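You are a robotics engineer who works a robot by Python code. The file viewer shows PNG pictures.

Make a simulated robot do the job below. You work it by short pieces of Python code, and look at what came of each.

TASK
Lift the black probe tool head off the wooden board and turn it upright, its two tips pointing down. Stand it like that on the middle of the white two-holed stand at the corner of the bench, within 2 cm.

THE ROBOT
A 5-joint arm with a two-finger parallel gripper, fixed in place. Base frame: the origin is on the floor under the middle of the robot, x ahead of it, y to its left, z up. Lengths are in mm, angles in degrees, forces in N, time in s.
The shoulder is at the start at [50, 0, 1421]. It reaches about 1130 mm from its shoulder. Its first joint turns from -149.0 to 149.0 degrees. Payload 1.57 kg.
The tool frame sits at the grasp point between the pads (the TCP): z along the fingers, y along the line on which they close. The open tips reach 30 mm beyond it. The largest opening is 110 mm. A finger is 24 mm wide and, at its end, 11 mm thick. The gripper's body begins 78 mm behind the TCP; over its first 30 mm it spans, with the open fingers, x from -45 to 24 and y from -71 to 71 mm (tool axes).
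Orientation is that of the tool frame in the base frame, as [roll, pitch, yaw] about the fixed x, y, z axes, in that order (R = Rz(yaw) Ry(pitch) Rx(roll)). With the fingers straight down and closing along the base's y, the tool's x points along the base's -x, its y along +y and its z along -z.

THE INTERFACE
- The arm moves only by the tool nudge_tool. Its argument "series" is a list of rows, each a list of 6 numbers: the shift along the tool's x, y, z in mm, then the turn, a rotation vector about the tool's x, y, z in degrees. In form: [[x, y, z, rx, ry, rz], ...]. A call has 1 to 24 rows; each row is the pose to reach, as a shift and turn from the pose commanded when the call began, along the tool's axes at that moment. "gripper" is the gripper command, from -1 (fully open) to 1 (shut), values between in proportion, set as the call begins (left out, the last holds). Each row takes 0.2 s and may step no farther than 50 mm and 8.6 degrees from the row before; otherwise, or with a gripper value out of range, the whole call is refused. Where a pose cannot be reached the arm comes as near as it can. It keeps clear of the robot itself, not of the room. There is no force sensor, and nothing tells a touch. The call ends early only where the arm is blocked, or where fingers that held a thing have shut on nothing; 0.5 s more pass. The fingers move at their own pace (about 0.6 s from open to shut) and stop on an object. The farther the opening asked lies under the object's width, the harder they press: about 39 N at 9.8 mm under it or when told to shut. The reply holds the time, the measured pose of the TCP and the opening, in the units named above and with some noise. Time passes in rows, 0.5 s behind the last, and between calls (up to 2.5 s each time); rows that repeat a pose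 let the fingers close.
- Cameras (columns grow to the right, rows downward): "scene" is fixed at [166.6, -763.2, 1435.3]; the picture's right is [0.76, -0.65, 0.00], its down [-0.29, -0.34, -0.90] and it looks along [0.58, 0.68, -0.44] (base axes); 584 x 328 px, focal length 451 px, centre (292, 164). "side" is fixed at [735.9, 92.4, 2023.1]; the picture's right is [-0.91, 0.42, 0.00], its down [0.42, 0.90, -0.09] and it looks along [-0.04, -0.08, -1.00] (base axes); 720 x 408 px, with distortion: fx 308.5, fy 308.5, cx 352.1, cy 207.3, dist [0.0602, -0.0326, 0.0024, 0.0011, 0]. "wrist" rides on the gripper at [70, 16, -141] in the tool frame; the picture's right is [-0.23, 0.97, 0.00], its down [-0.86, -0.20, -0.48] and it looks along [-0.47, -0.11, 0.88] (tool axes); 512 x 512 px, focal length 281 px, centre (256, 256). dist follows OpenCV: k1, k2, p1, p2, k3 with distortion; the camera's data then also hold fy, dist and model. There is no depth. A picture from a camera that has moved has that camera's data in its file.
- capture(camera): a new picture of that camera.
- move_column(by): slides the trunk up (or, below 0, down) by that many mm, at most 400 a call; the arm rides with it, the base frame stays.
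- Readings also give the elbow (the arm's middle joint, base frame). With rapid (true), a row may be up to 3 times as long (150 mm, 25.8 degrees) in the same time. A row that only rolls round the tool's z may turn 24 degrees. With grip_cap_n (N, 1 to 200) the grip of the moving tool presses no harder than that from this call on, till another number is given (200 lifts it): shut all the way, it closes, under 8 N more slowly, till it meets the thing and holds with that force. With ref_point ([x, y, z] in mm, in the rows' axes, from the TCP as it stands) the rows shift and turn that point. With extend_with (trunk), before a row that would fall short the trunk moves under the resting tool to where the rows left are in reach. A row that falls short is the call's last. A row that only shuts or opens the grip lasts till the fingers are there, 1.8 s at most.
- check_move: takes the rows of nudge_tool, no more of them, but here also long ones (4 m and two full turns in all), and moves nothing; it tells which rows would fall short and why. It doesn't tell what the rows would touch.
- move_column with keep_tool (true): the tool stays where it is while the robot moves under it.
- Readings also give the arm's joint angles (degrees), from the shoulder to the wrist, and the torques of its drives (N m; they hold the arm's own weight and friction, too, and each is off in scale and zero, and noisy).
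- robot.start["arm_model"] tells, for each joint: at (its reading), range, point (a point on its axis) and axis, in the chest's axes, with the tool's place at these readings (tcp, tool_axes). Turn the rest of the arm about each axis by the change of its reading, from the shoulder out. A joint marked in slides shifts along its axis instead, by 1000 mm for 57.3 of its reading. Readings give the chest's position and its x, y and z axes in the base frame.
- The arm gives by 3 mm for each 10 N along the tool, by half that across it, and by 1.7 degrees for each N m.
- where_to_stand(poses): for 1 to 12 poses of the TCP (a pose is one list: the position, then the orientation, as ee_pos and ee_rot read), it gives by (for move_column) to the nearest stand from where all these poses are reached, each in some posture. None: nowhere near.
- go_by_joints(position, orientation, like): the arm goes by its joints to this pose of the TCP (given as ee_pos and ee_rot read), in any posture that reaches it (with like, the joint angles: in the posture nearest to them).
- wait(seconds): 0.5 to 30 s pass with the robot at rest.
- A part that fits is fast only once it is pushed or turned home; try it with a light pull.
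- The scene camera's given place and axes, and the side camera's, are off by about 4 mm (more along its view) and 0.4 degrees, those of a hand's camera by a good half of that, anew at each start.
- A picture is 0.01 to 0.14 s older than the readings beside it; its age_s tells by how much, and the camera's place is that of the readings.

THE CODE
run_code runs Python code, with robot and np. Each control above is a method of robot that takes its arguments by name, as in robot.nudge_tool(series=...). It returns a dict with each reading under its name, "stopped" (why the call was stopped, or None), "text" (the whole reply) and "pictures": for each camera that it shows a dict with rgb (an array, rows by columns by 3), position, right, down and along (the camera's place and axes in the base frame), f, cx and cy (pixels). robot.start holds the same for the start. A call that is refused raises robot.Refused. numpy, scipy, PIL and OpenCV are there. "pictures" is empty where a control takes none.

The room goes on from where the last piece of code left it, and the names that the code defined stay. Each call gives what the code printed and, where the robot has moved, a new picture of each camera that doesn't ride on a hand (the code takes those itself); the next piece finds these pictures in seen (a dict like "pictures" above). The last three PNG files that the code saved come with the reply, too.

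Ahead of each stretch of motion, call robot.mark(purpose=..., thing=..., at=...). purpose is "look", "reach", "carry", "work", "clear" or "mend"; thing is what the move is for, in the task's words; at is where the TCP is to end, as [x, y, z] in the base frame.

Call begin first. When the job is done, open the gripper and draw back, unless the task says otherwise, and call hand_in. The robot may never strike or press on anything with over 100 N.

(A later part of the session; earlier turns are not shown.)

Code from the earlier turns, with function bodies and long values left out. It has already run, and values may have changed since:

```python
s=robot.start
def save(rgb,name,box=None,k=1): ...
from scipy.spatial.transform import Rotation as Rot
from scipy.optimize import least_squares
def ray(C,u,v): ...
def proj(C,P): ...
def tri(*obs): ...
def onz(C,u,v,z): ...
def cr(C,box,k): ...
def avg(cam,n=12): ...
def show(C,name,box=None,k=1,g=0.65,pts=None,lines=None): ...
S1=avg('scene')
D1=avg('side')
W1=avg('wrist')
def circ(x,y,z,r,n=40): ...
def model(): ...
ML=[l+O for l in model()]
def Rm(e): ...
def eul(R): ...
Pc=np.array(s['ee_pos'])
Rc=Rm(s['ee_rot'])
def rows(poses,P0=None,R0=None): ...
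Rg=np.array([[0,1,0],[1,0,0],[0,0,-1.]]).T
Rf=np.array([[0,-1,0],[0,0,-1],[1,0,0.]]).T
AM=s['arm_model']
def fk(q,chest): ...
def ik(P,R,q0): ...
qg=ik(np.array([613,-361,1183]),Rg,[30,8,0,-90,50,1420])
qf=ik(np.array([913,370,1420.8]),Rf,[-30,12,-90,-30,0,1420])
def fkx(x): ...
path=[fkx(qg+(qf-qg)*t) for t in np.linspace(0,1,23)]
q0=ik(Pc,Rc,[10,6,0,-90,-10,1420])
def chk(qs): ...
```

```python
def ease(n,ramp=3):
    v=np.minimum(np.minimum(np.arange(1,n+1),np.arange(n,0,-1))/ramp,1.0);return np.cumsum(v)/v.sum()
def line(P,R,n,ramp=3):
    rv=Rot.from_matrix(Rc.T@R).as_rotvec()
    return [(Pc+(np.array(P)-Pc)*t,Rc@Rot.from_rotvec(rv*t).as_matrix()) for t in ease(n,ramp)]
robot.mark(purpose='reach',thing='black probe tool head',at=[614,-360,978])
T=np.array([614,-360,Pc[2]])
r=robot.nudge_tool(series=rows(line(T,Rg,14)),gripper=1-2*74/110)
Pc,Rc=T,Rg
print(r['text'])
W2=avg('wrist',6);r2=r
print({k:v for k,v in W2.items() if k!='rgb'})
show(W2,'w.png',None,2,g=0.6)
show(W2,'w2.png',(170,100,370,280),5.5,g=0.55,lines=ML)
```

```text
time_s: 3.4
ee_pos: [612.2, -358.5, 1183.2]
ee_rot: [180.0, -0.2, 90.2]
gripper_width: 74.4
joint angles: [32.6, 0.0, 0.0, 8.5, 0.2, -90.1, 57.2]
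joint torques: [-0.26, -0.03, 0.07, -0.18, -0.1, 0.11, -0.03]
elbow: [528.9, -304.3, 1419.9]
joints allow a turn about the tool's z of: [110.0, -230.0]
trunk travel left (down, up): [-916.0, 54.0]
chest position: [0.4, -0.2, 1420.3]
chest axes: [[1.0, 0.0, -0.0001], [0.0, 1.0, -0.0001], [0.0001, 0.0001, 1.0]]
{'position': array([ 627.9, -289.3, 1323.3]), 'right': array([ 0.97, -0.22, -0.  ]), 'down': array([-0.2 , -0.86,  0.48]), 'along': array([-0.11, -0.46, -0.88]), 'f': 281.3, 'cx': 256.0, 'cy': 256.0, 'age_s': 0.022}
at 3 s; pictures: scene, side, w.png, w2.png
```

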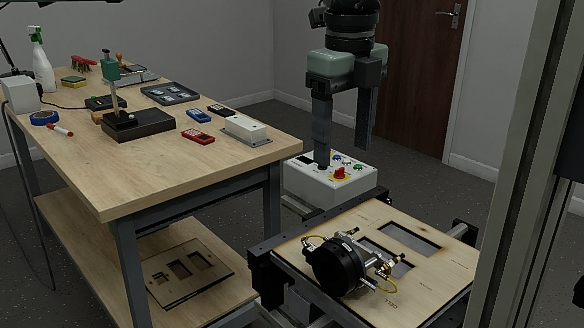

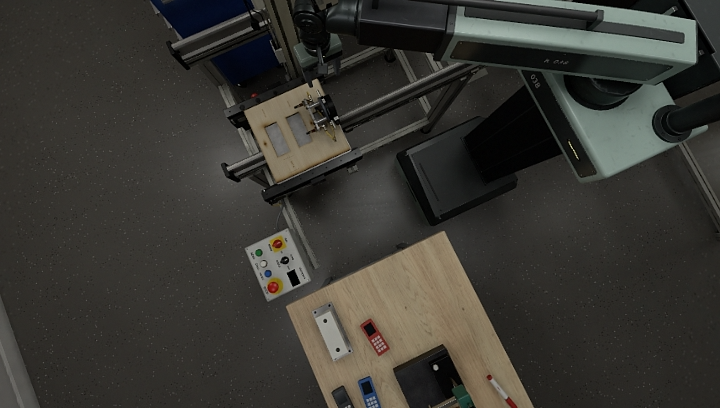

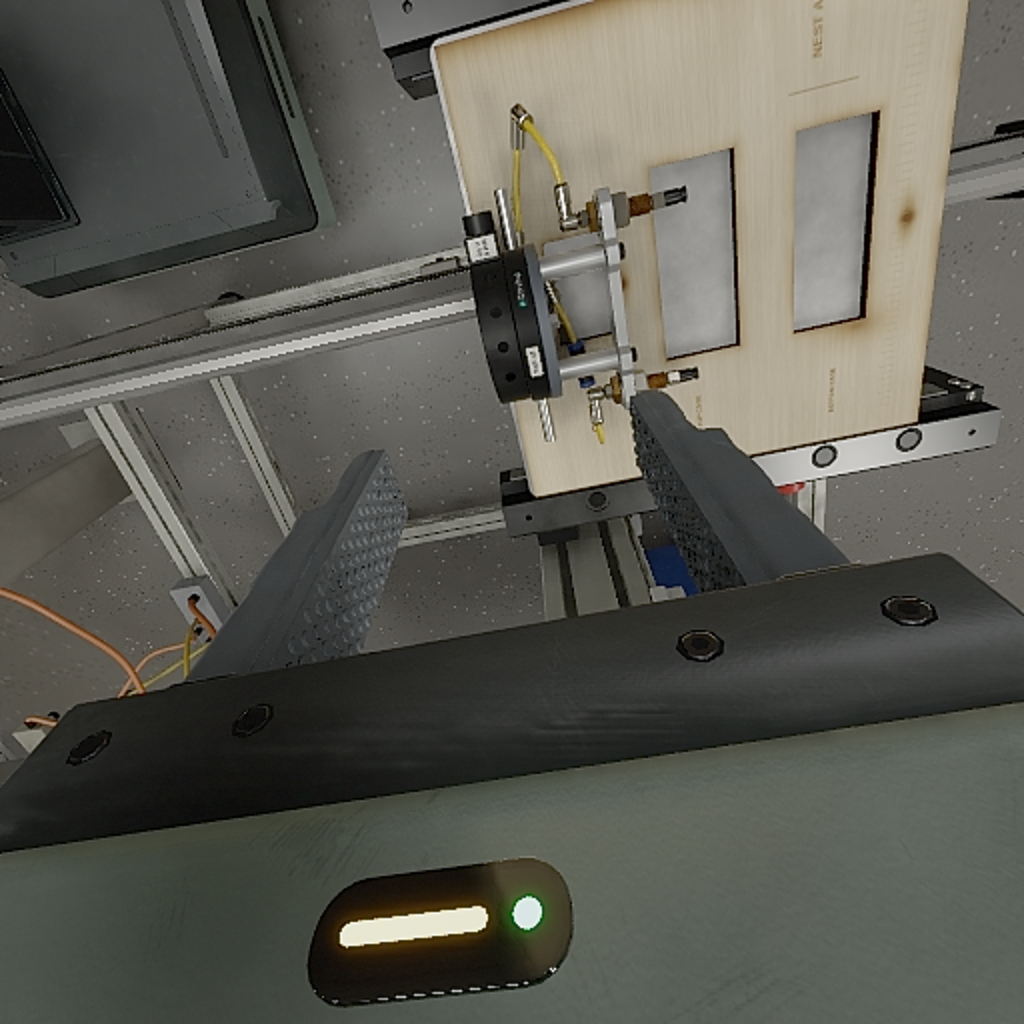

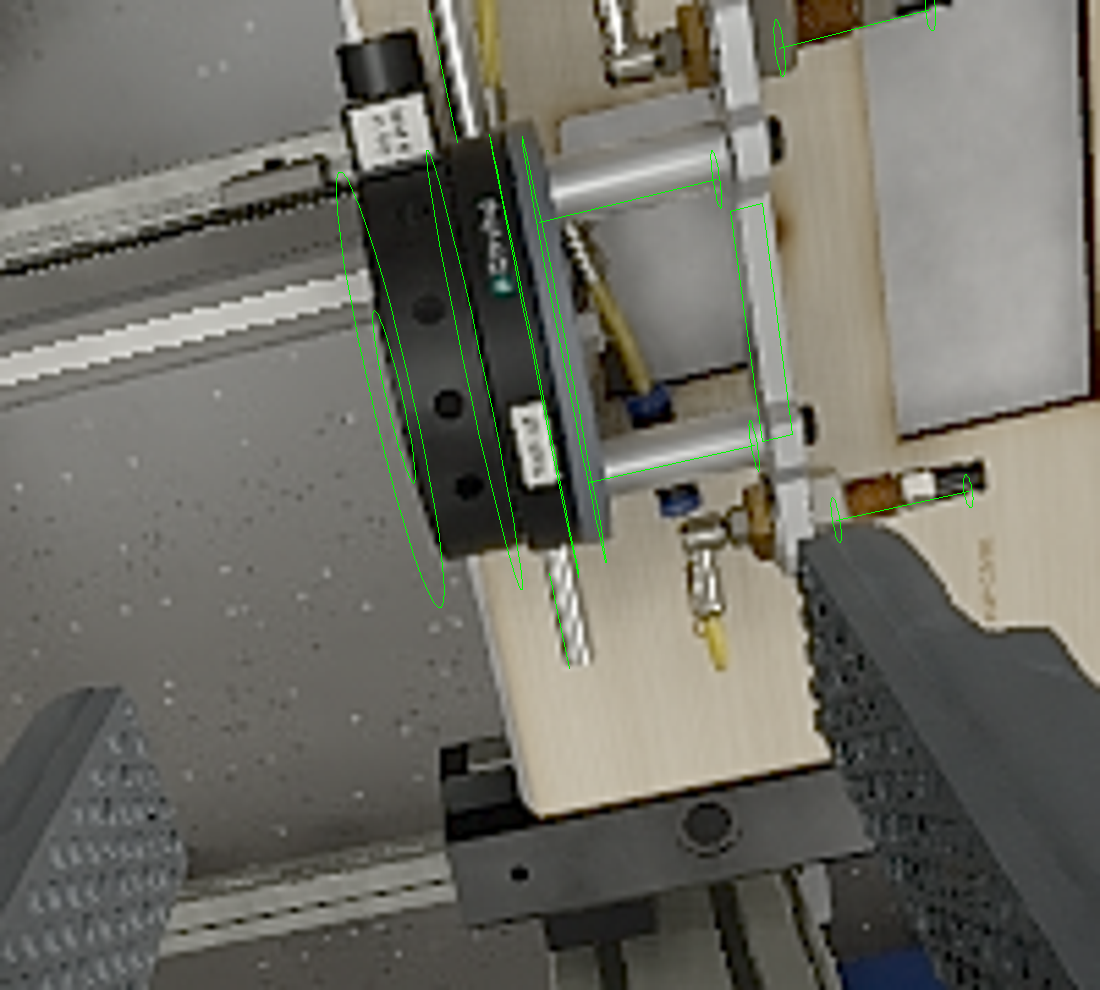

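```python
S2=avg('scene',8);D2=avg('side',8)
r=robot.move_column(by=-130);print(r['text']);r3=r
Pc=Pc+[0,0,-130]
W3=avg('wrist',6);S3=avg('scene',8);D3=avg('side',8)
print({k:v for k,v in W3.items() if k!='rgb'})
show(W3,'w.png',(190,80,430,320),4.5,g=0.55)
show(W2,'w2.png',(200,35,460,255),4.5,g=0.55)
```

```text
time_s: 5.3
ee_pos: [612.4, -357.8, 1053.7]
ee_rot: [-179.9, -0.2, 90.3]
gripper_width: 74.4
joint angles: [32.6, 0.0, 0.0, 8.5, 0.1, -90.1, 57.1]
joint torques: [0.05, -0.02, 0.07, 0.12, 0.02, 0.02, 0.0]
elbow: [526.2, -304.1, 1290.7]
trunk travel left (down, up): [-786.0, 184.0]
chest position: [-0.3, 0.5, 1290.8]
chest axes: [[1.0, 0.0, 0.0], [0.0, 1.0, 0.0], [0.0, 0.0, 1.0]]
{'position': array([ 628.8, -288.6, 1194.5]), 'right': array([ 0.97, -0.22, -0.  ]), 'down': array([-0.19, -0.86,  0.48]), 'along': array([-0.11, -0.46, -0.88]), 'f': 281.3, 'cx': 256.0, 'cy': 256.0, 'age_s': 0.027}
at 5 s; pictures: scene, side, w.png, w2.png
```

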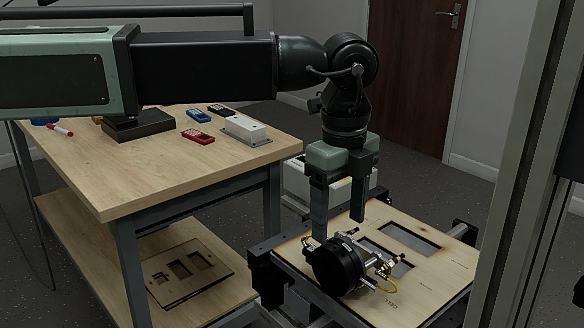

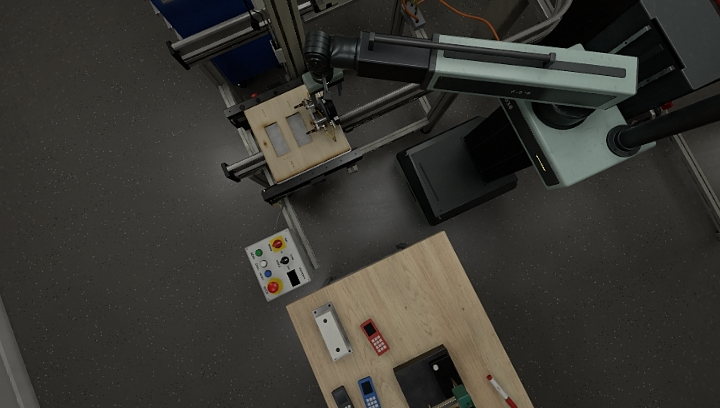

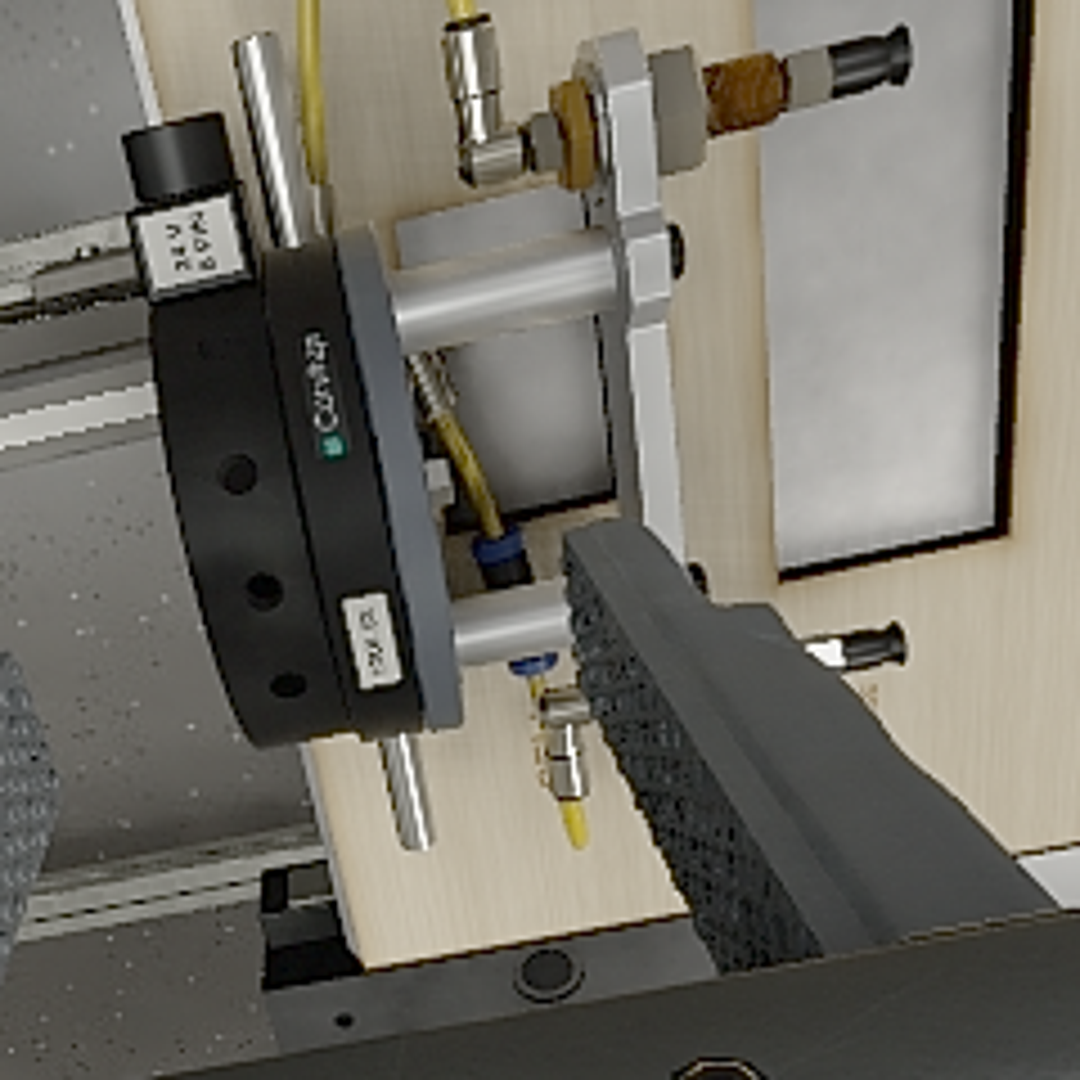

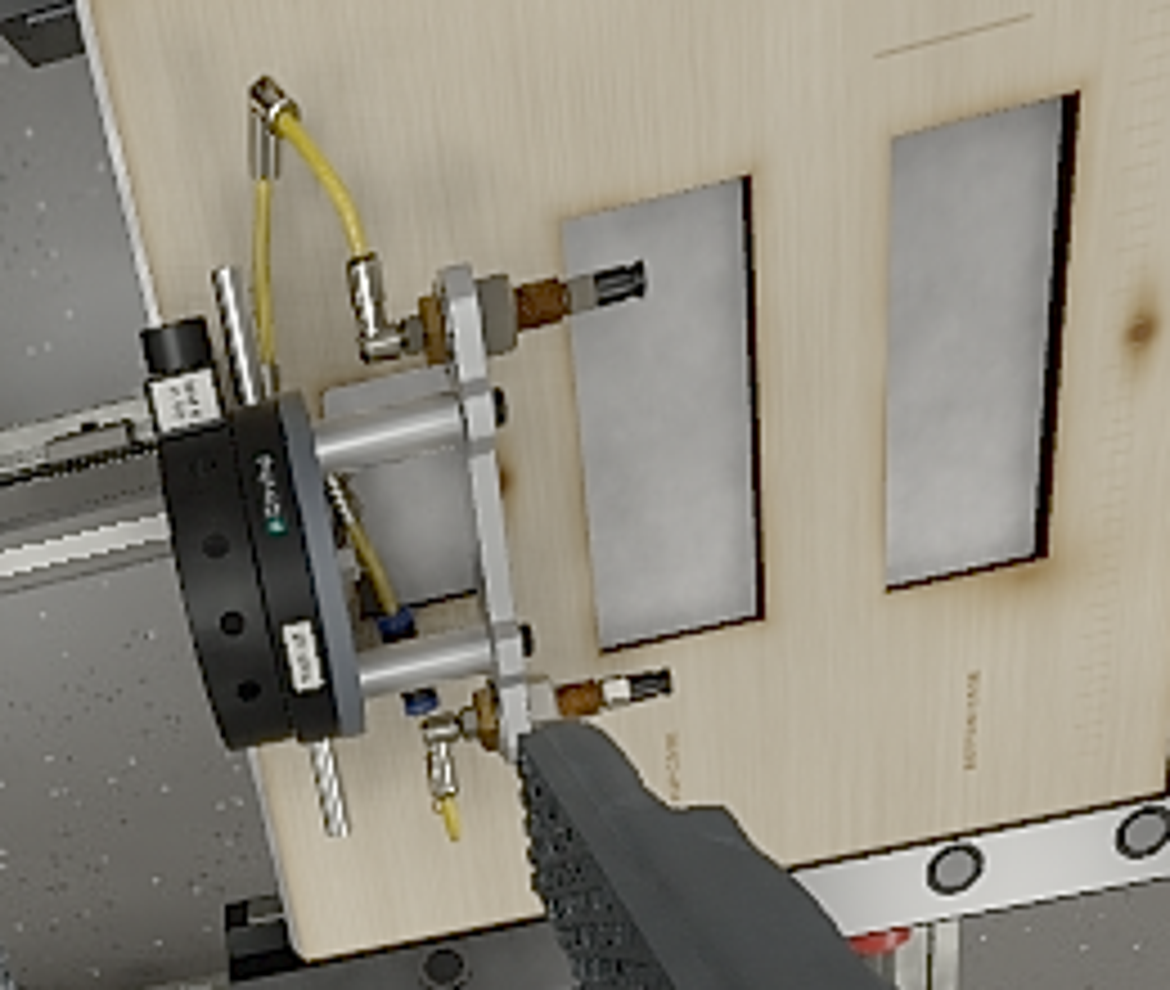

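```python
CAM={'W1':W1,'W2':W2,'W3':W3,'S':S1,'D':D1}
OBS=[]
def add(c,box,k,**pts):
    for n,(X,Y) in pts.items(): OBS.append((c,n,box[0]+X/k,box[1]+Y/k))
add('W1',(0,125),7,tp=(907,765),tm=(443,867),gd=(354,347),hA=(301,248),hB=(180,280),hC=(96,302),lab=(171,392),pp=(797,223),s2a=(655,937),s2b=(543,740),s2c=(1043,628),bolt=(450,417),l24=(565,172))
add('W2',(200,35),4.5,tp=(645,278),tm=(671,682),gd=(276,526),hA=(216,546),hB=(232,623),hC=(248,690),lab=(302,656),pp=(226,270),pm=(338,834),s2a=(765,619),s2b=(601,655),s2c=(562,220),s2d=(750,175),s3d=(1081,90),s3a=(1047,557),s3b=(886,593),s3c=(891,137),bolt=(347,565),l24=(185,400))
add('W3',(190,80),4.5,tp=(909,54),tm=(904,643),gd=(333,446),hA=(237,473),hB=(263,591),hC=(288,685),lab=(372,641),pp=(255,38),pm=(417,848),s2a=(1009,535),s2b=(779,583),bolt=(440,482),l24=(190,243))
add('S',(295,215),10,tp=(630,136),tm=(1085,400),gd=(374,242),hB=(397,328),hC=(478,402),lab=(520,322),pm=(800,745),s2d=(695,212),s3d=(964,57),s3c=(820,146))
add('S',(270,190),6,s2a=(875,460),s3a=(1035,346),s3b=(947,407))
add('D',(230,60),6,tm=(386,287),tp=(458,442),s2a=(334,347),s2b=(414,311),s2d=(418,524),s3a=(207,404),s3b=(279,371),s3d=(287,582),s3c=(361,551))
add('S',(200,95),10,H1=(544,315),H2=(356,225),k1=(541,491),k2=(683,447),k3=(238,336),bc=(1030,462))
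add('D',(275,280),10,H1=(502,409),H2=(629,698),k1=(544,256),k2=(402,323),k3=(746,710),bc=(108,265))
add('W1',(0,0),2,k1=(1005,487))
def adj(C,d):
    C2=dict(C);B=np.array([C['right'],C['down'],C['along']]).T
    C2['position']=C['position']+B@d[:3]
    B2=B@Rot.from_rotvec(d[3:],degrees=True).as_matrix()
    C2['right'],C2['down'],C2['along']=B2.T;return C2
def BA():
    names=sorted({o[1] for o in OBS});cams=list(CAM)
    X0=np.array([tri(*[(CAM[c],u,v) for c,n2,u,v in OBS if n2==n])[0] for n in names])
    nc=len(cams)
    def un(x):
        m=x[:6];d=x[6:6+6*nc].reshape(-1,6);X=x[6+6*nc:].reshape(-1,3)
        return m,d,X,{c:adj(CAM[c],d[i]+(m if c[0]=='W' else 0)) for i,c in enumerate(cams)}
    def f(x):
        m,d,X,CC=un(x)
        R=[(proj(CC[c],X[names.index(n)])[0]-(u,v))/0.5 for c,n,u,v in OBS]
        R.append(m/np.array([2,2,3,.25,.25,.25]))
        for i,c in enumerate(cams): R.append(d[i]/(np.array([.6,.6,.6,.08,.08,.08]) if c[0]=='W' else np.array([3,3,6,.35,.35,.35])))
        return np.concatenate(R)
    o=least_squares(f,np.r_[np.zeros(6+6*nc),X0.ravel()],loss='soft_l1',f_scale=2)
    m,d,X,CC=un(o.x);print('mount',m);print(d)
    res=o.fun[:2*len(OBS)].reshape(-1,2)*.5;print('rms',np.sqrt((res**2).mean()),[(OBS[i][:2],res[i]) for i in range(len(OBS)) if np.abs(res[i]).max()>1])
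    return m,dict(zip(names,X)),CC
mount,PT,CC=BA()
for n,p in PT.items():print(n,p)
```

```text
mount [-0.33  1.66  4.52  0.13  0.08 -0.14]
[[ 0.06  0.1   0.02 -0.02  0.    0.  ]
 [ 0.03 -0.04 -0.4   0.03  0.02  0.  ]
 [-0.12  0.08  0.56  0.   -0.01 -0.02]
 [-0.49 -2.73  1.76  0.05  0.1  -0.05]
 [ 0.45 -0.86  2.51  0.23  0.1   0.06]]
rms 0.14860727071096552 []
H1 [938.23 311.02 919.86]
H2 [938.   414.07 920.7 ]
bc [1055.76  214.56  868.49]
bolt [ 639.38 -358.24  953.29]
gd [ 622.22 -337.96  993.99]
hA [ 606.53 -339.47  991.34]
hB [ 606.48 -357.95  995.44]
hC [ 606.39 -376.45  991.61]
k1 [910.72 277.7  878.62]
k2 [965.88 277.35 878.34]
k3 [910.45 447.38 878.69]
l24 [ 605.58 -307.09  966.81]
lab [ 622.02 -370.03  995.75]
pm [ 620.92 -435.86  953.5 ]
pp [ 622.38 -280.79  950.49]
s2a [ 768.09 -412.59  905.11]
s2b [ 715.8  -412.84  904.49]
s2c [ 715.68 -288.67  907.63]
s2d [ 767.78 -289.44  906.42]
s3a [ 854.62 -412.48  905.86]
s3b [ 805.45 -412.52  906.33]
s3c [ 806.41 -289.17  904.74]
s3d [ 854.97 -289.44  906.32]
tm [ 724.71 -411.01  952.75]
tp [ 725.19 -306.3   952.98]
at 5 s; pictures: none, as the robot has not moved
```

```python
def model():
    L=[circ(0,0,0,43),circ(20,0,0,43),circ(20,0,0,45),circ(33,0,0,45),circ(33,0,0,47),circ(40,0,0,47),circ(0,0,0,18)]
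    for sg in(-1,1):
        L+=[circ(128.5,sg*52.2,0,4.5),circ(95,sg*52.2,0,6),circ(108,sg*52.2,0,6),np.array([[95,sg*52.2,0],[128.5,sg*52.2,0]]),np.array([[40,sg*30,0],[78,sg*30,0]]),circ(78,sg*30,0,6),np.array([[26,sg*45,0],[26,sg*77,0]])]
    return L
O=np.array([596.5,-358.4,952.5]);ML=[l+O for l in model()]
def fing(r):
    P=np.array(r['ee_pos']);R=Rm(r['ee_rot']);h=r['gripper_width']/2
    return [np.array([[12,sg*h,-40],[12,sg*h,30],[-12,sg*h,30],[-12,sg*h,-40]])@R.T+P for sg in(-1,1)]
show(CC['W3'],'w.png',(150,80,420,320),4.2,g=0.55,lines=ML+fing(r3))
Sx=dict(CC['S']);Sx['rgb']=S3['rgb']
show(Sx,'a.png',(290,160,420,305),7,g=0.55,lines=ML+fing(r3))
```

```text
at 5 s; pictures: w.png, a.png
```

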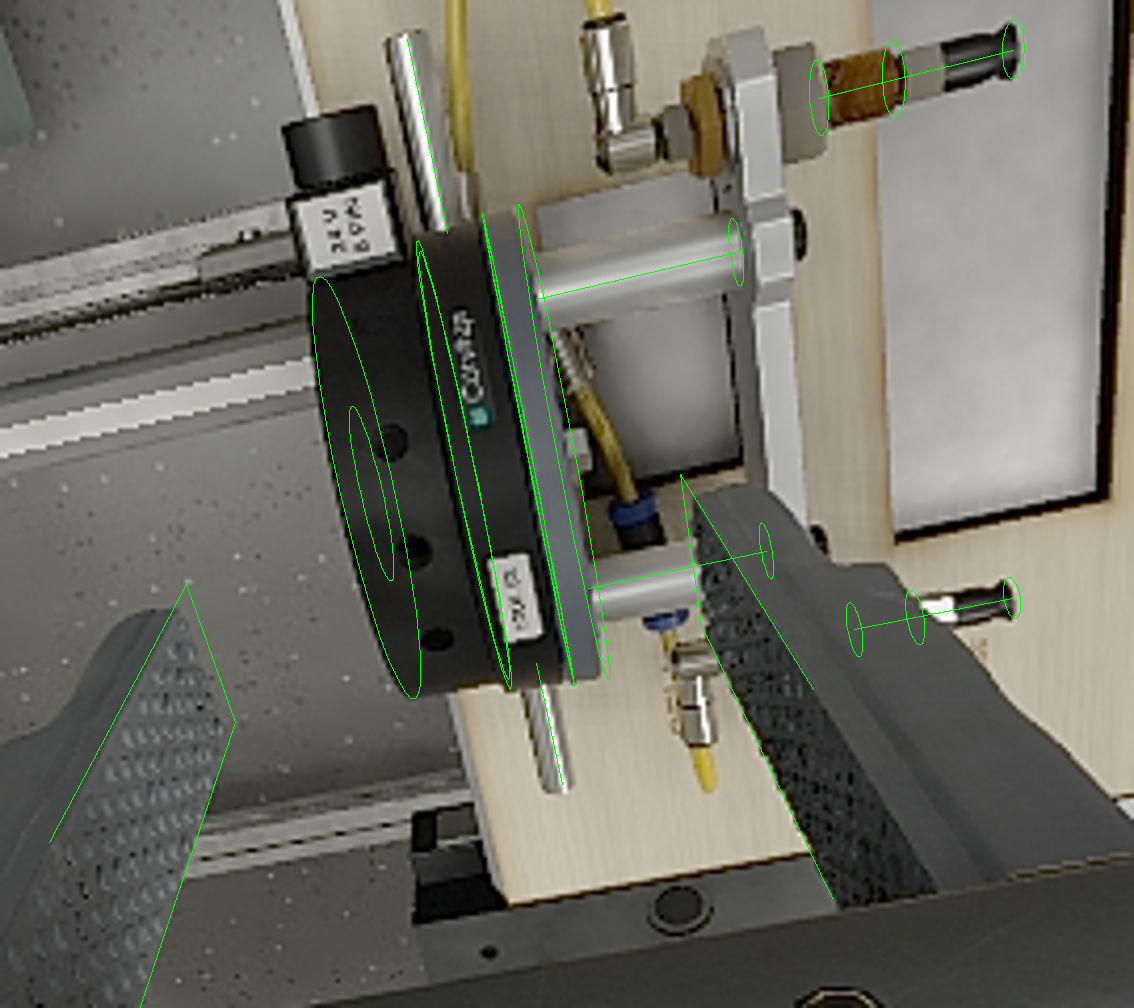

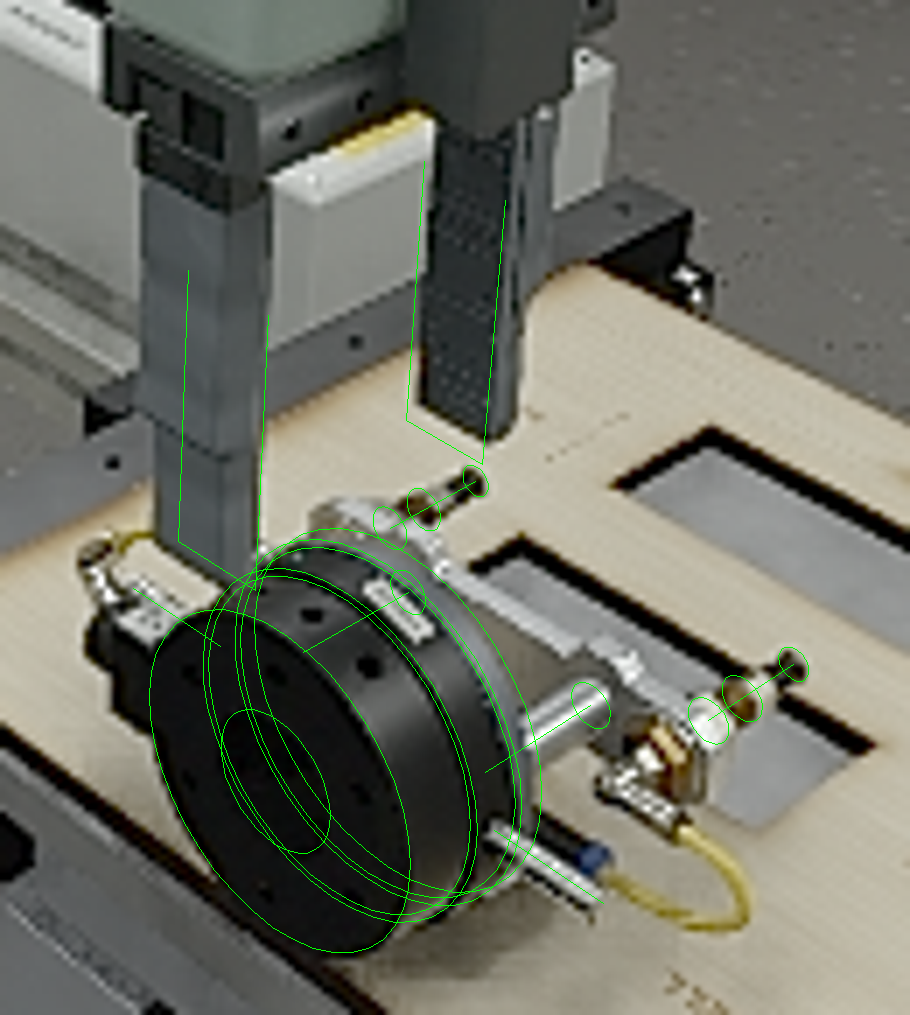

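```python
robot.mark(purpose='reach',thing='black probe tool head',at=[616,-358,992])
T=Pc+[3.2,0,0]
r=robot.nudge_tool(series=rows([(T,Rc)]),gripper=1-2*64/110);Pc=T;print(r['ee_pos'],r['ee_rot'])
r=robot.move_column(by=-61);Pc=Pc+[0,0,-61];print(r['text']);r4=r
W4=adj(avg('wrist',6),mount)
show(W4,'w.png',(130,90,450,350),3.6,g=0.55,lines=ML+fing(r))
Sx['rgb']=avg('scene',6)['rgb']
show(Sx,'a.png',(290,160,420,305),7,g=0.55)
```

```text
[616.9, -358.5, 1053.6] [-179.9, -0.2, 89.9]
time_s: 7.4
ee_pos: [615.4, -359.6, 991.8]
ee_rot: [-179.9, -0.2, 89.9]
gripper_width: 64.1
joint angles: [32.4, 0.0, 0.0, 8.6, 0.1, -90.1, 57.8]
joint torques: [0.3, -0.02, 0.06, 0.2, 0.02, 0.0, 0.0]
elbow: [531.4, -304.1, 1229.0]
trunk travel left (down, up): [-725.0, 245.0]
chest position: [-0.0, -1.0, 1230.5]
chest axes: [[1.0, 0.0, 0.0], [0.0, 1.0, 0.0], [0.0, 0.0, 1.0]]
at 7 s; pictures: scene, side, w.png, a.png
```

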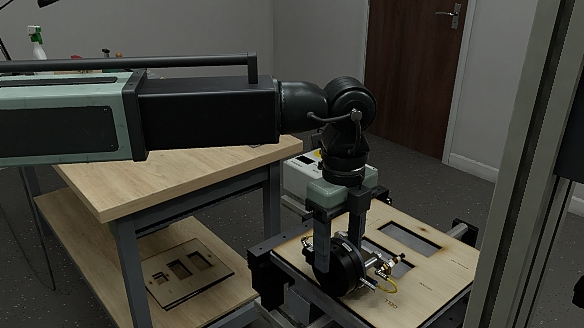

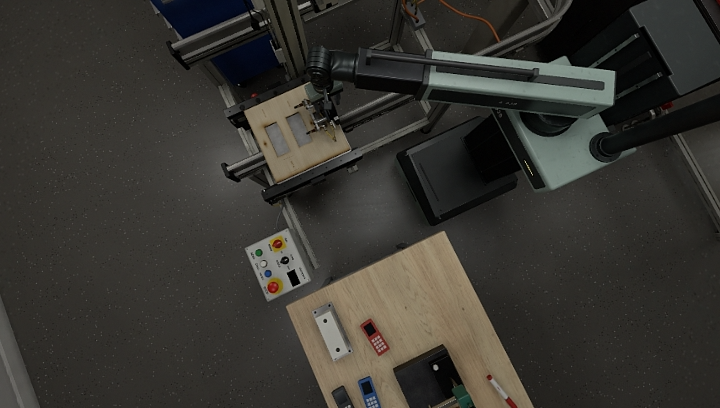

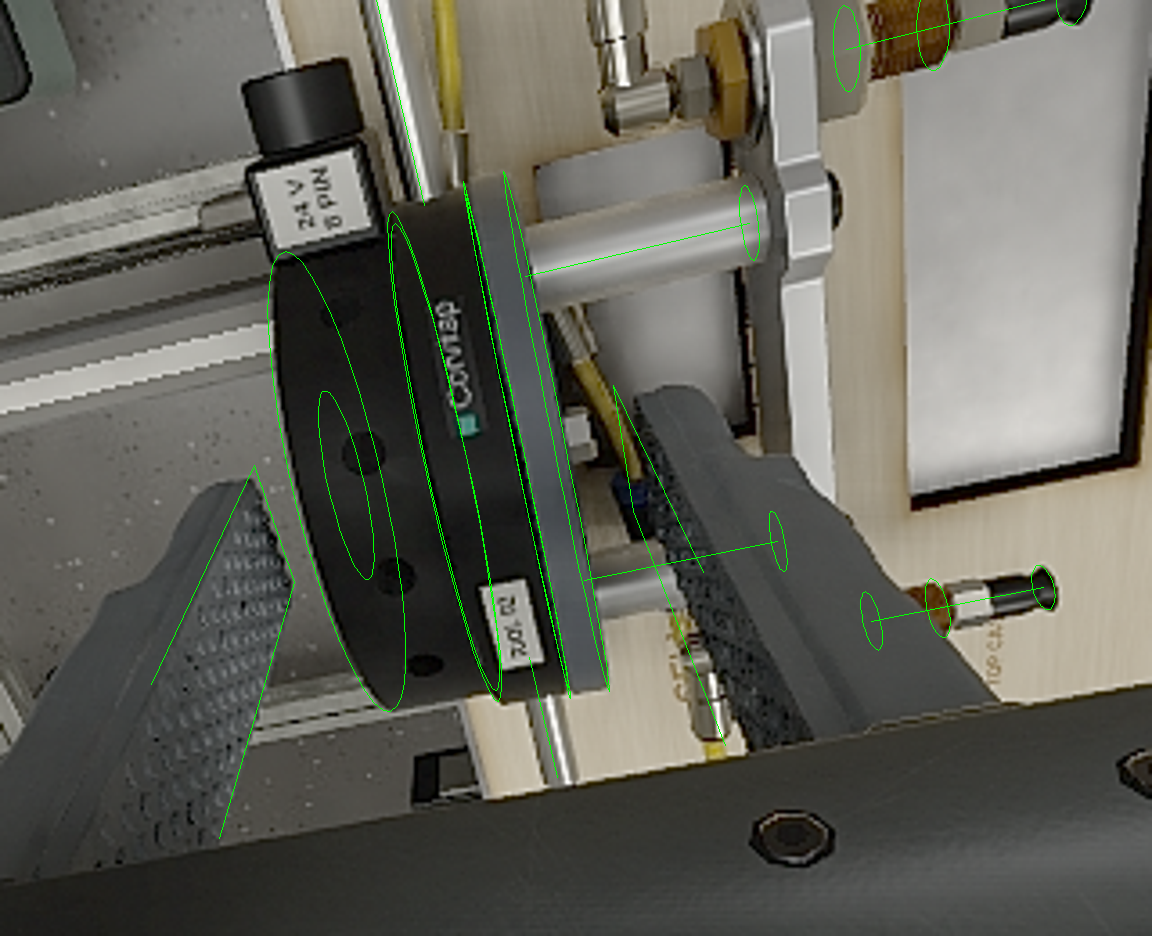

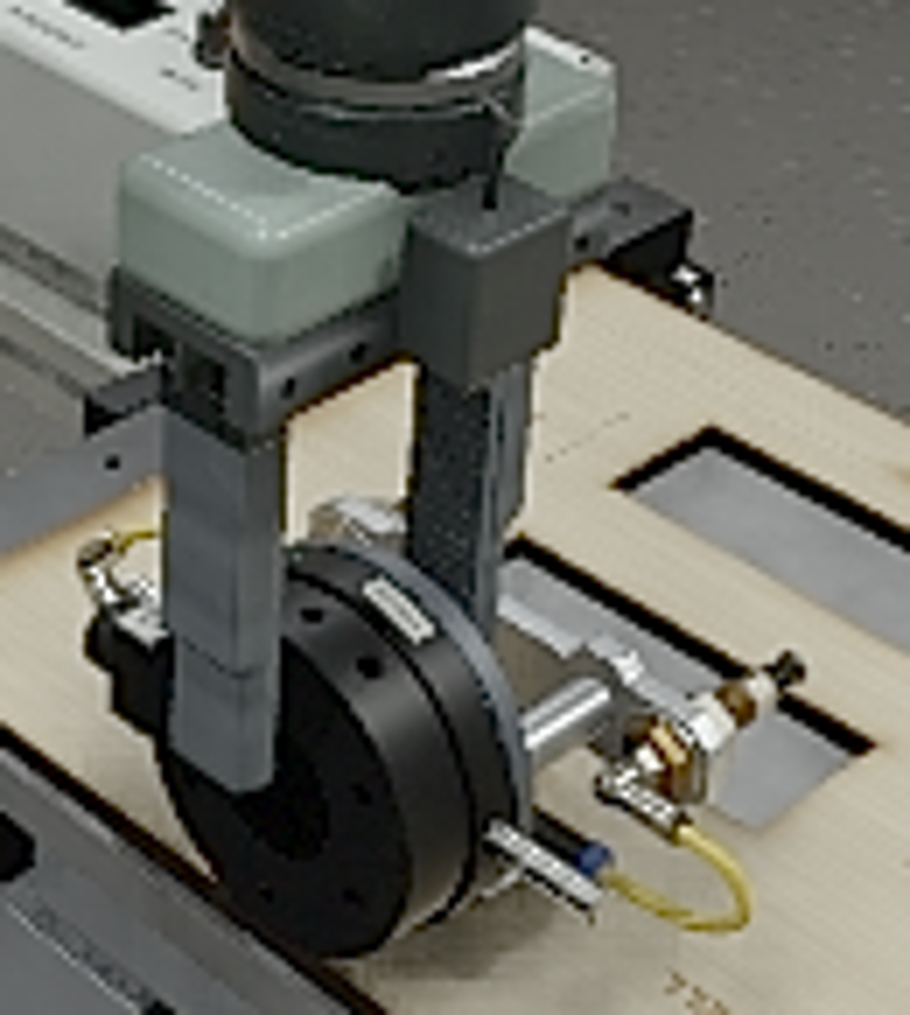

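```python
r=robot.nudge_tool(series=[[0]*6],gripper=1);print(r['text']);r5=r
W5=adj(avg('wrist',6),mount)
show(W5,'w.png',(130,60,470,340),3.4,g=0.55,lines=ML)
Sx['rgb']=avg('scene',6)['rgb']
show(Sx,'a.png',(290,160,420,305),7,g=0.55)
```

```text
time_s: 8.4
ee_pos: [615.4, -359.7, 991.8]
ee_rot: [-179.9, -0.2, 89.9]
gripper_width: 39.8
joint angles: [32.4, 0.0, 0.0, 8.6, 0.1, -90.2, 57.8]
joint torques: [0.18, -0.01, 0.08, -0.21, 0.03, 0.0, 0.0]
elbow: [531.4, -304.1, 1229.0]
joints allow a turn about the tool's z of: [110.0, -230.0]
trunk travel left (down, up): [-725.0, 245.0]
chest position: [-0.0, -1.0, 1230.5]
chest axes: [[1.0, 0.0, 0.0], [0.0, 1.0, 0.0], [0.0, 0.0, 1.0]]
at 8 s; pictures: scene, side, w.png, a.png
```

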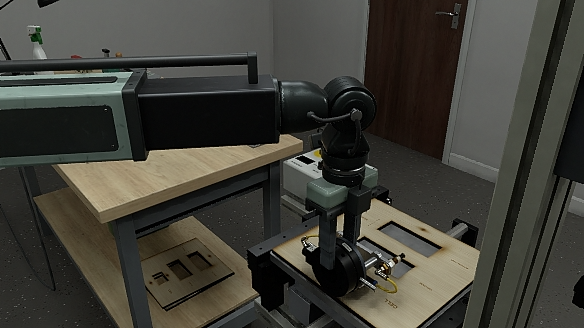

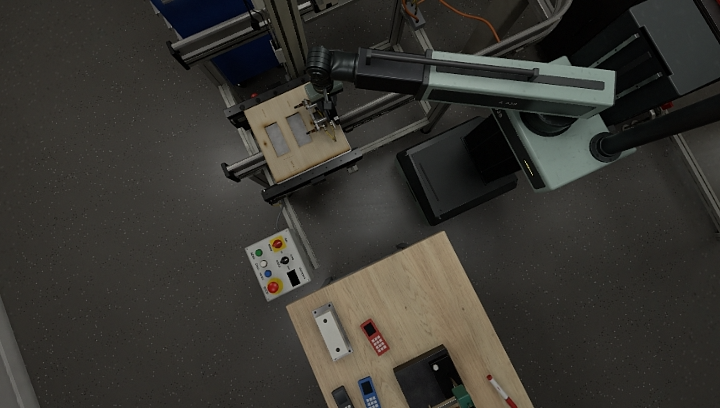

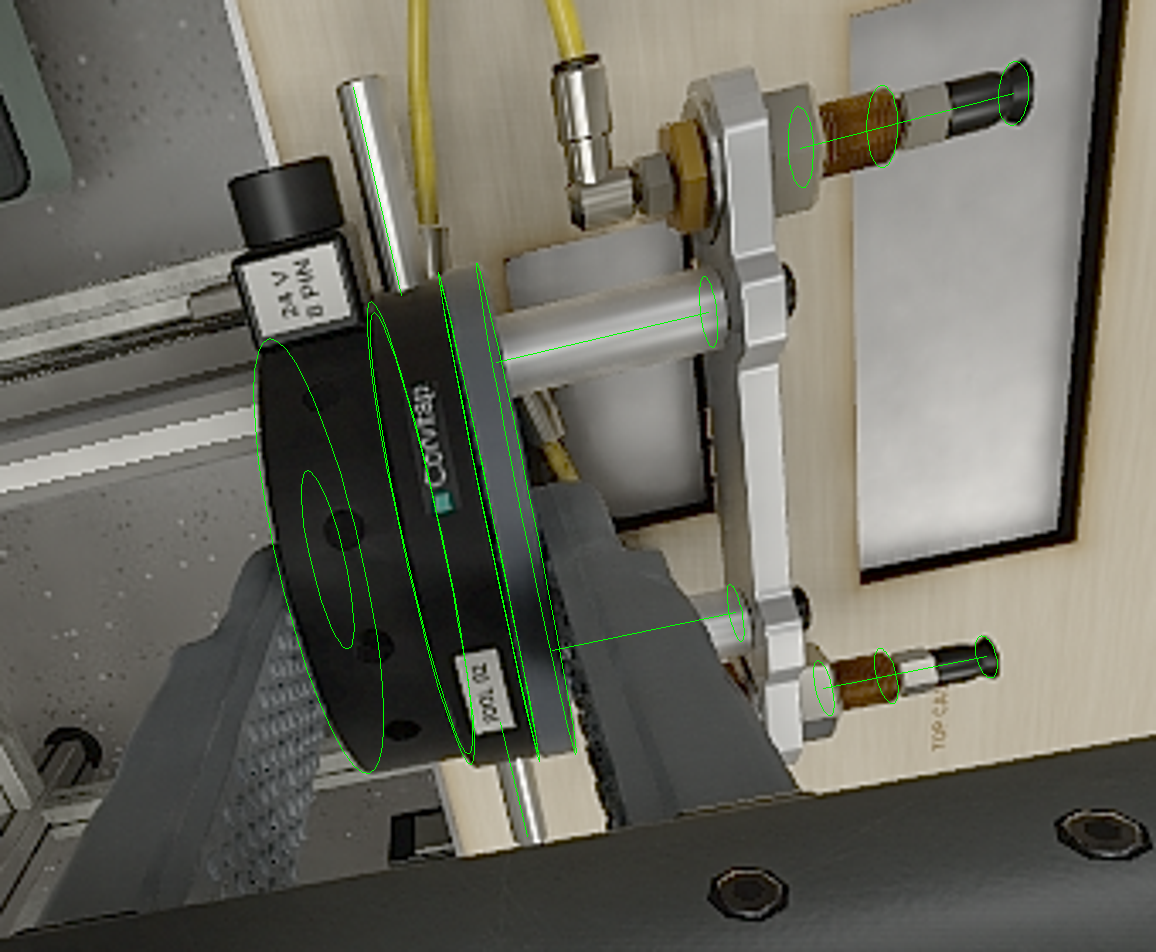

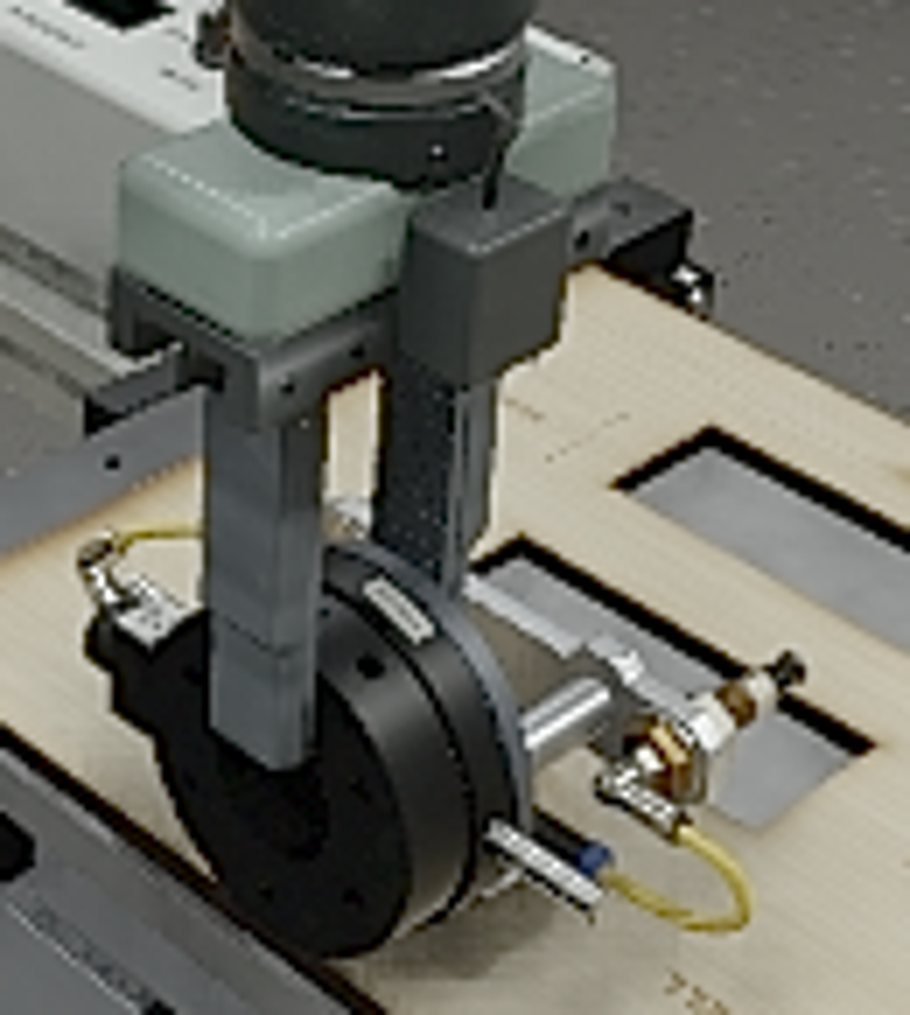

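```python
robot.mark(purpose='carry',thing='black probe tool head',at=[616,-359,1072])
r=robot.move_column(by=80);Pc=Pc+[0,0,80];print(r['text']);r6=r
def totool(r,P): return (np.array(P)-r['ee_pos'])@Rm(r['ee_rot'])
def toworld(r,P): return np.array(P)@Rm(r['ee_rot']).T+r['ee_pos']
MT=[totool(r5,l) for l in ML]
W6=adj(avg('wrist',6),mount)
show(W6,'w.png',(130,60,470,340),3.4,g=0.55,lines=[toworld(r,l) for l in MT])
Sx['rgb']=avg('scene',6)['rgb']
show(Sx,'a.png',(290,140,420,305),6,g=0.55)
```

```text
time_s: 9.9
ee_pos: [616.4, -359.3, 1073.6]
ee_rot: [-179.7, 0.0, 89.8]
gripper_width: 39.8
joint angles: [32.3, 0.0, 0.0, 8.7, -0.1, -90.3, 57.9]
joint torques: [0.44, -0.02, 0.06, -0.34, 0.2, -0.03, -0.03]
elbow: [532.8, -306.9, 1316.2]
trunk travel left (down, up): [-805.0, 165.0]
chest position: [1.4, -0.8, 1313.0]
chest axes: [[1.0, 0.0, -0.0007], [0.0, 1.0, 0.0003], [0.0007, -0.0003, 1.0]]
at 10 s; pictures: scene, side, w.png, a.png
```

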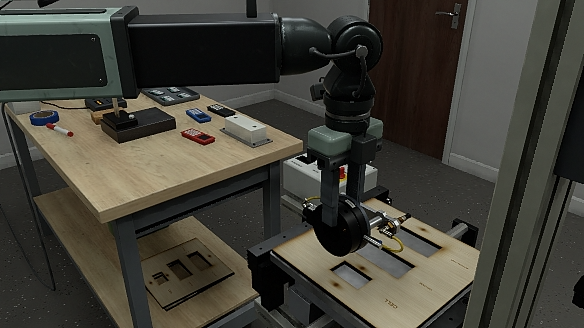

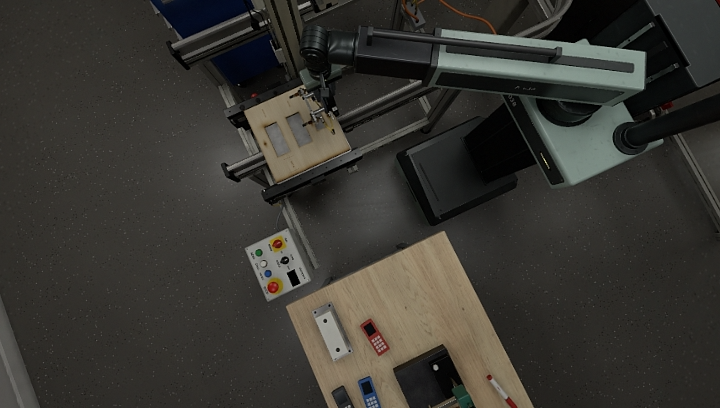

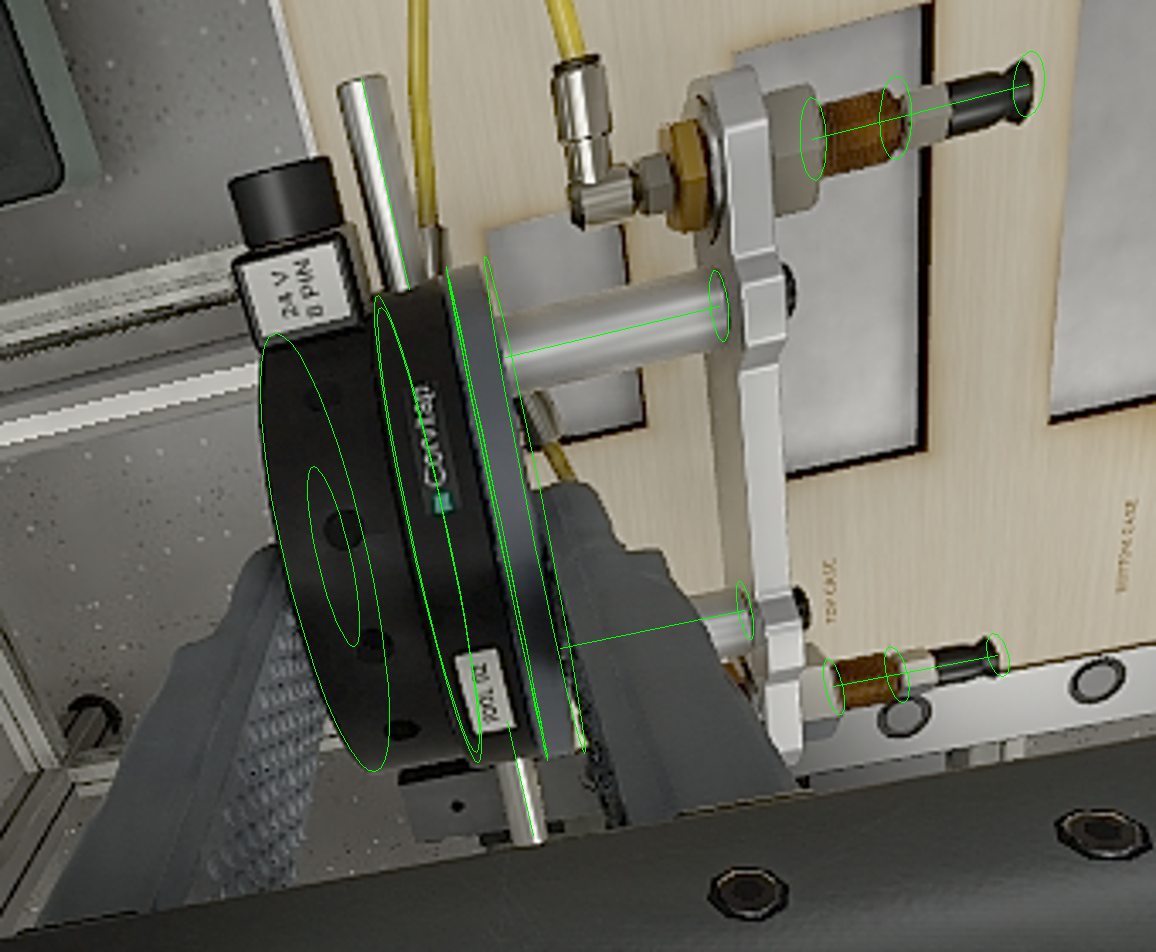

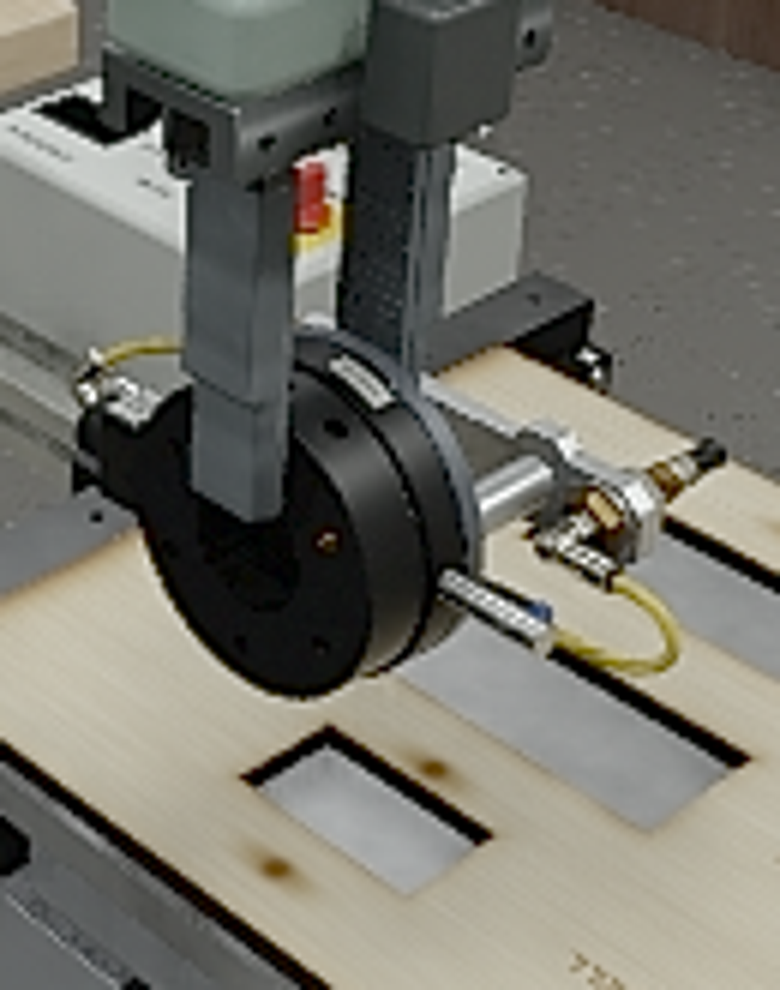

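```python
LW=237.9
Wp0=Pc-Rc[:,2]*LW
Tf=np.array([899.,364.,Wp0[2]]);Wp1=Tf-Rf[:,2]*LW
def sweep(t):
    R=Rot.from_euler('z',180*t,degrees=True).as_matrix()@Rot.from_euler('y',90*t,degrees=True).as_matrix()@Rg
    return Wp0+(Wp1-Wp0)*t+R[:,2]*LW,R
v=np.ones(24);v[0]=v[-1]=0.75;ts=np.cumsum(v)/v.sum()
path=[sweep(t) for t in ts]
q=ik(Pc,Rc,qg);pp,rp=Pc,Rc
allp=np.vstack(MT)
for P,R in path:
    q=ik(P,R,q);print(P,q,round(np.linalg.norm(P-pp),1),round(np.degrees(Rot.from_matrix(rp.T@R).magnitude()),2),(allp@R.T+P).min(0));pp,rp=P,R
print(robot.check_move(series=rows(path))['text'])
```

```text
[ 606.74 -338.09 1072.2 ] [  30.67    8.02   -1.7   -92.31   53.56 1309.71] 24.3 6.42 [ 581.11 -413.    985.02]
[ 593.46 -312.52 1073.53] [  28.24    7.25   -4.46  -95.     48.17 1309.71] 28.8 8.56 [ 559.41 -385.66  985.41]
[ 581.76 -290.91 1075.91] [  25.7     6.54   -7.71  -97.19   42.75 1309.71] 24.7 8.56 [ 540.24 -361.65  987.25]
[ 572.46 -272.83 1079.33] [  23.08    5.91  -11.37  -98.82   37.33 1309.71] 20.6 8.56 [ 524.69 -340.57  990.54]
[ 566.28 -257.72 1083.79] [  20.36    5.36  -15.36  -99.86   31.93 1309.71] 16.9 8.56 [ 513.66 -321.87  995.24]
[ 563.82 -244.86 1089.26] [  17.56    4.89  -19.58 -100.27   26.62 1309.72] 14.2 8.56 [ 503.5  -304.83 1001.36]
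[ 565.52 -233.45 1095.71] [  14.69    4.5   -23.94 -100.06   21.47 1309.72] 13.2 8.56 [ 497.4  -289.84 1008.52]
[ 571.64 -222.59 1103.11] [  11.77    4.2   -28.33  -99.22   16.54 1309.72] 14.5 8.56 [ 497.51 -281.33 1010.8 ]
[ 582.27 -211.35 1111.44] [   8.8     3.99  -32.69  -97.77   11.9  1309.71] 17.6 8.56 [ 504.06 -272.82 1014.43]
[ 597.29 -198.79 1120.66] [   5.8     3.87  -36.95  -95.76    7.6  1309.71] 21.6 8.56 [ 517.03 -263.42 1019.37]
[ 616.41 -184.02 1130.72] [   2.79    3.84  -41.06  -93.2     3.67 1309.71] 26.2 8.56 [ 536.17 -252.15 1025.62]
[ 639.15 -166.22 1141.58] [  -0.22    3.91  -44.99  -90.15    0.16 1309.71] 30.9 8.56 [ 560.98 -237.67 1033.13]
[ 664.89 -144.67 1153.19] [  -3.21    4.07  -48.74  -86.65   -2.93 1309.71] 35.5 8.56 [ 590.76 -218.95 1041.87]
[ 692.86 -118.8  1165.5 ] [  -6.16    4.32  -52.3   -82.73   -5.59 1309.7 ] 40.0 8.56 [ 624.64 -195.08 1051.82]
[ 722.19  -88.19 1178.46] [  -9.06    4.66  -55.69  -78.43   -7.79 1309.7 ] 44.3 8.56 [ 657.67 -165.4  1062.91]
[ 751.95  -52.6  1192.  ] [ -11.9     5.09  -58.95  -73.79   -9.54 1309.69] 48.3 8.56 [ 691.27 -129.5  1075.11]
[ 781.17  -11.98 1206.07] [ -14.66    5.59  -62.12  -68.84  -10.81 1309.69] 52.0 8.56 [ 727.12  -87.27 1088.35]
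[ 808.89   33.53 1220.6 ] [ -17.33    6.18  -65.25  -63.63  -11.56 1309.68] 55.2 8.56 [ 763.99  -46.33 1102.56]
[ 834.18   83.6  1235.53] [ -19.92    6.85  -68.44  -58.19  -11.76 1309.68] 58.0 8.56 [ 800.58   -0.33 1117.69]
[ 856.2   137.71 1250.79] [ -22.41    7.58  -71.78  -52.56  -11.31 1309.67] 60.4 8.56 [ 835.63   51.58 1133.68]
[ 874.23  195.21 1266.32] [ -24.79    8.39  -75.46  -46.78  -10.06 1309.66] 62.2 8.56 [ 860.04  108.75 1150.46]
[ 887.67  255.31 1282.04] [ -27.08    9.26  -79.73  -40.94   -7.79 1309.66] 63.6 8.56 [ 876.3   170.35 1167.95]
[ 896.11  317.11 1297.88] [ -29.26   10.18  -84.99  -35.11   -4.1  1309.65] 64.4 8.56 [ 887.03  235.41 1186.08]
[ 899.   364.  1309.8] [ -30.83   10.92  -89.98  -30.83   -0.   1309.64] 48.5 6.42 [ 891.3   285.83 1200.03]
every row is in reach
at 10 s; pictures: scene, side
```

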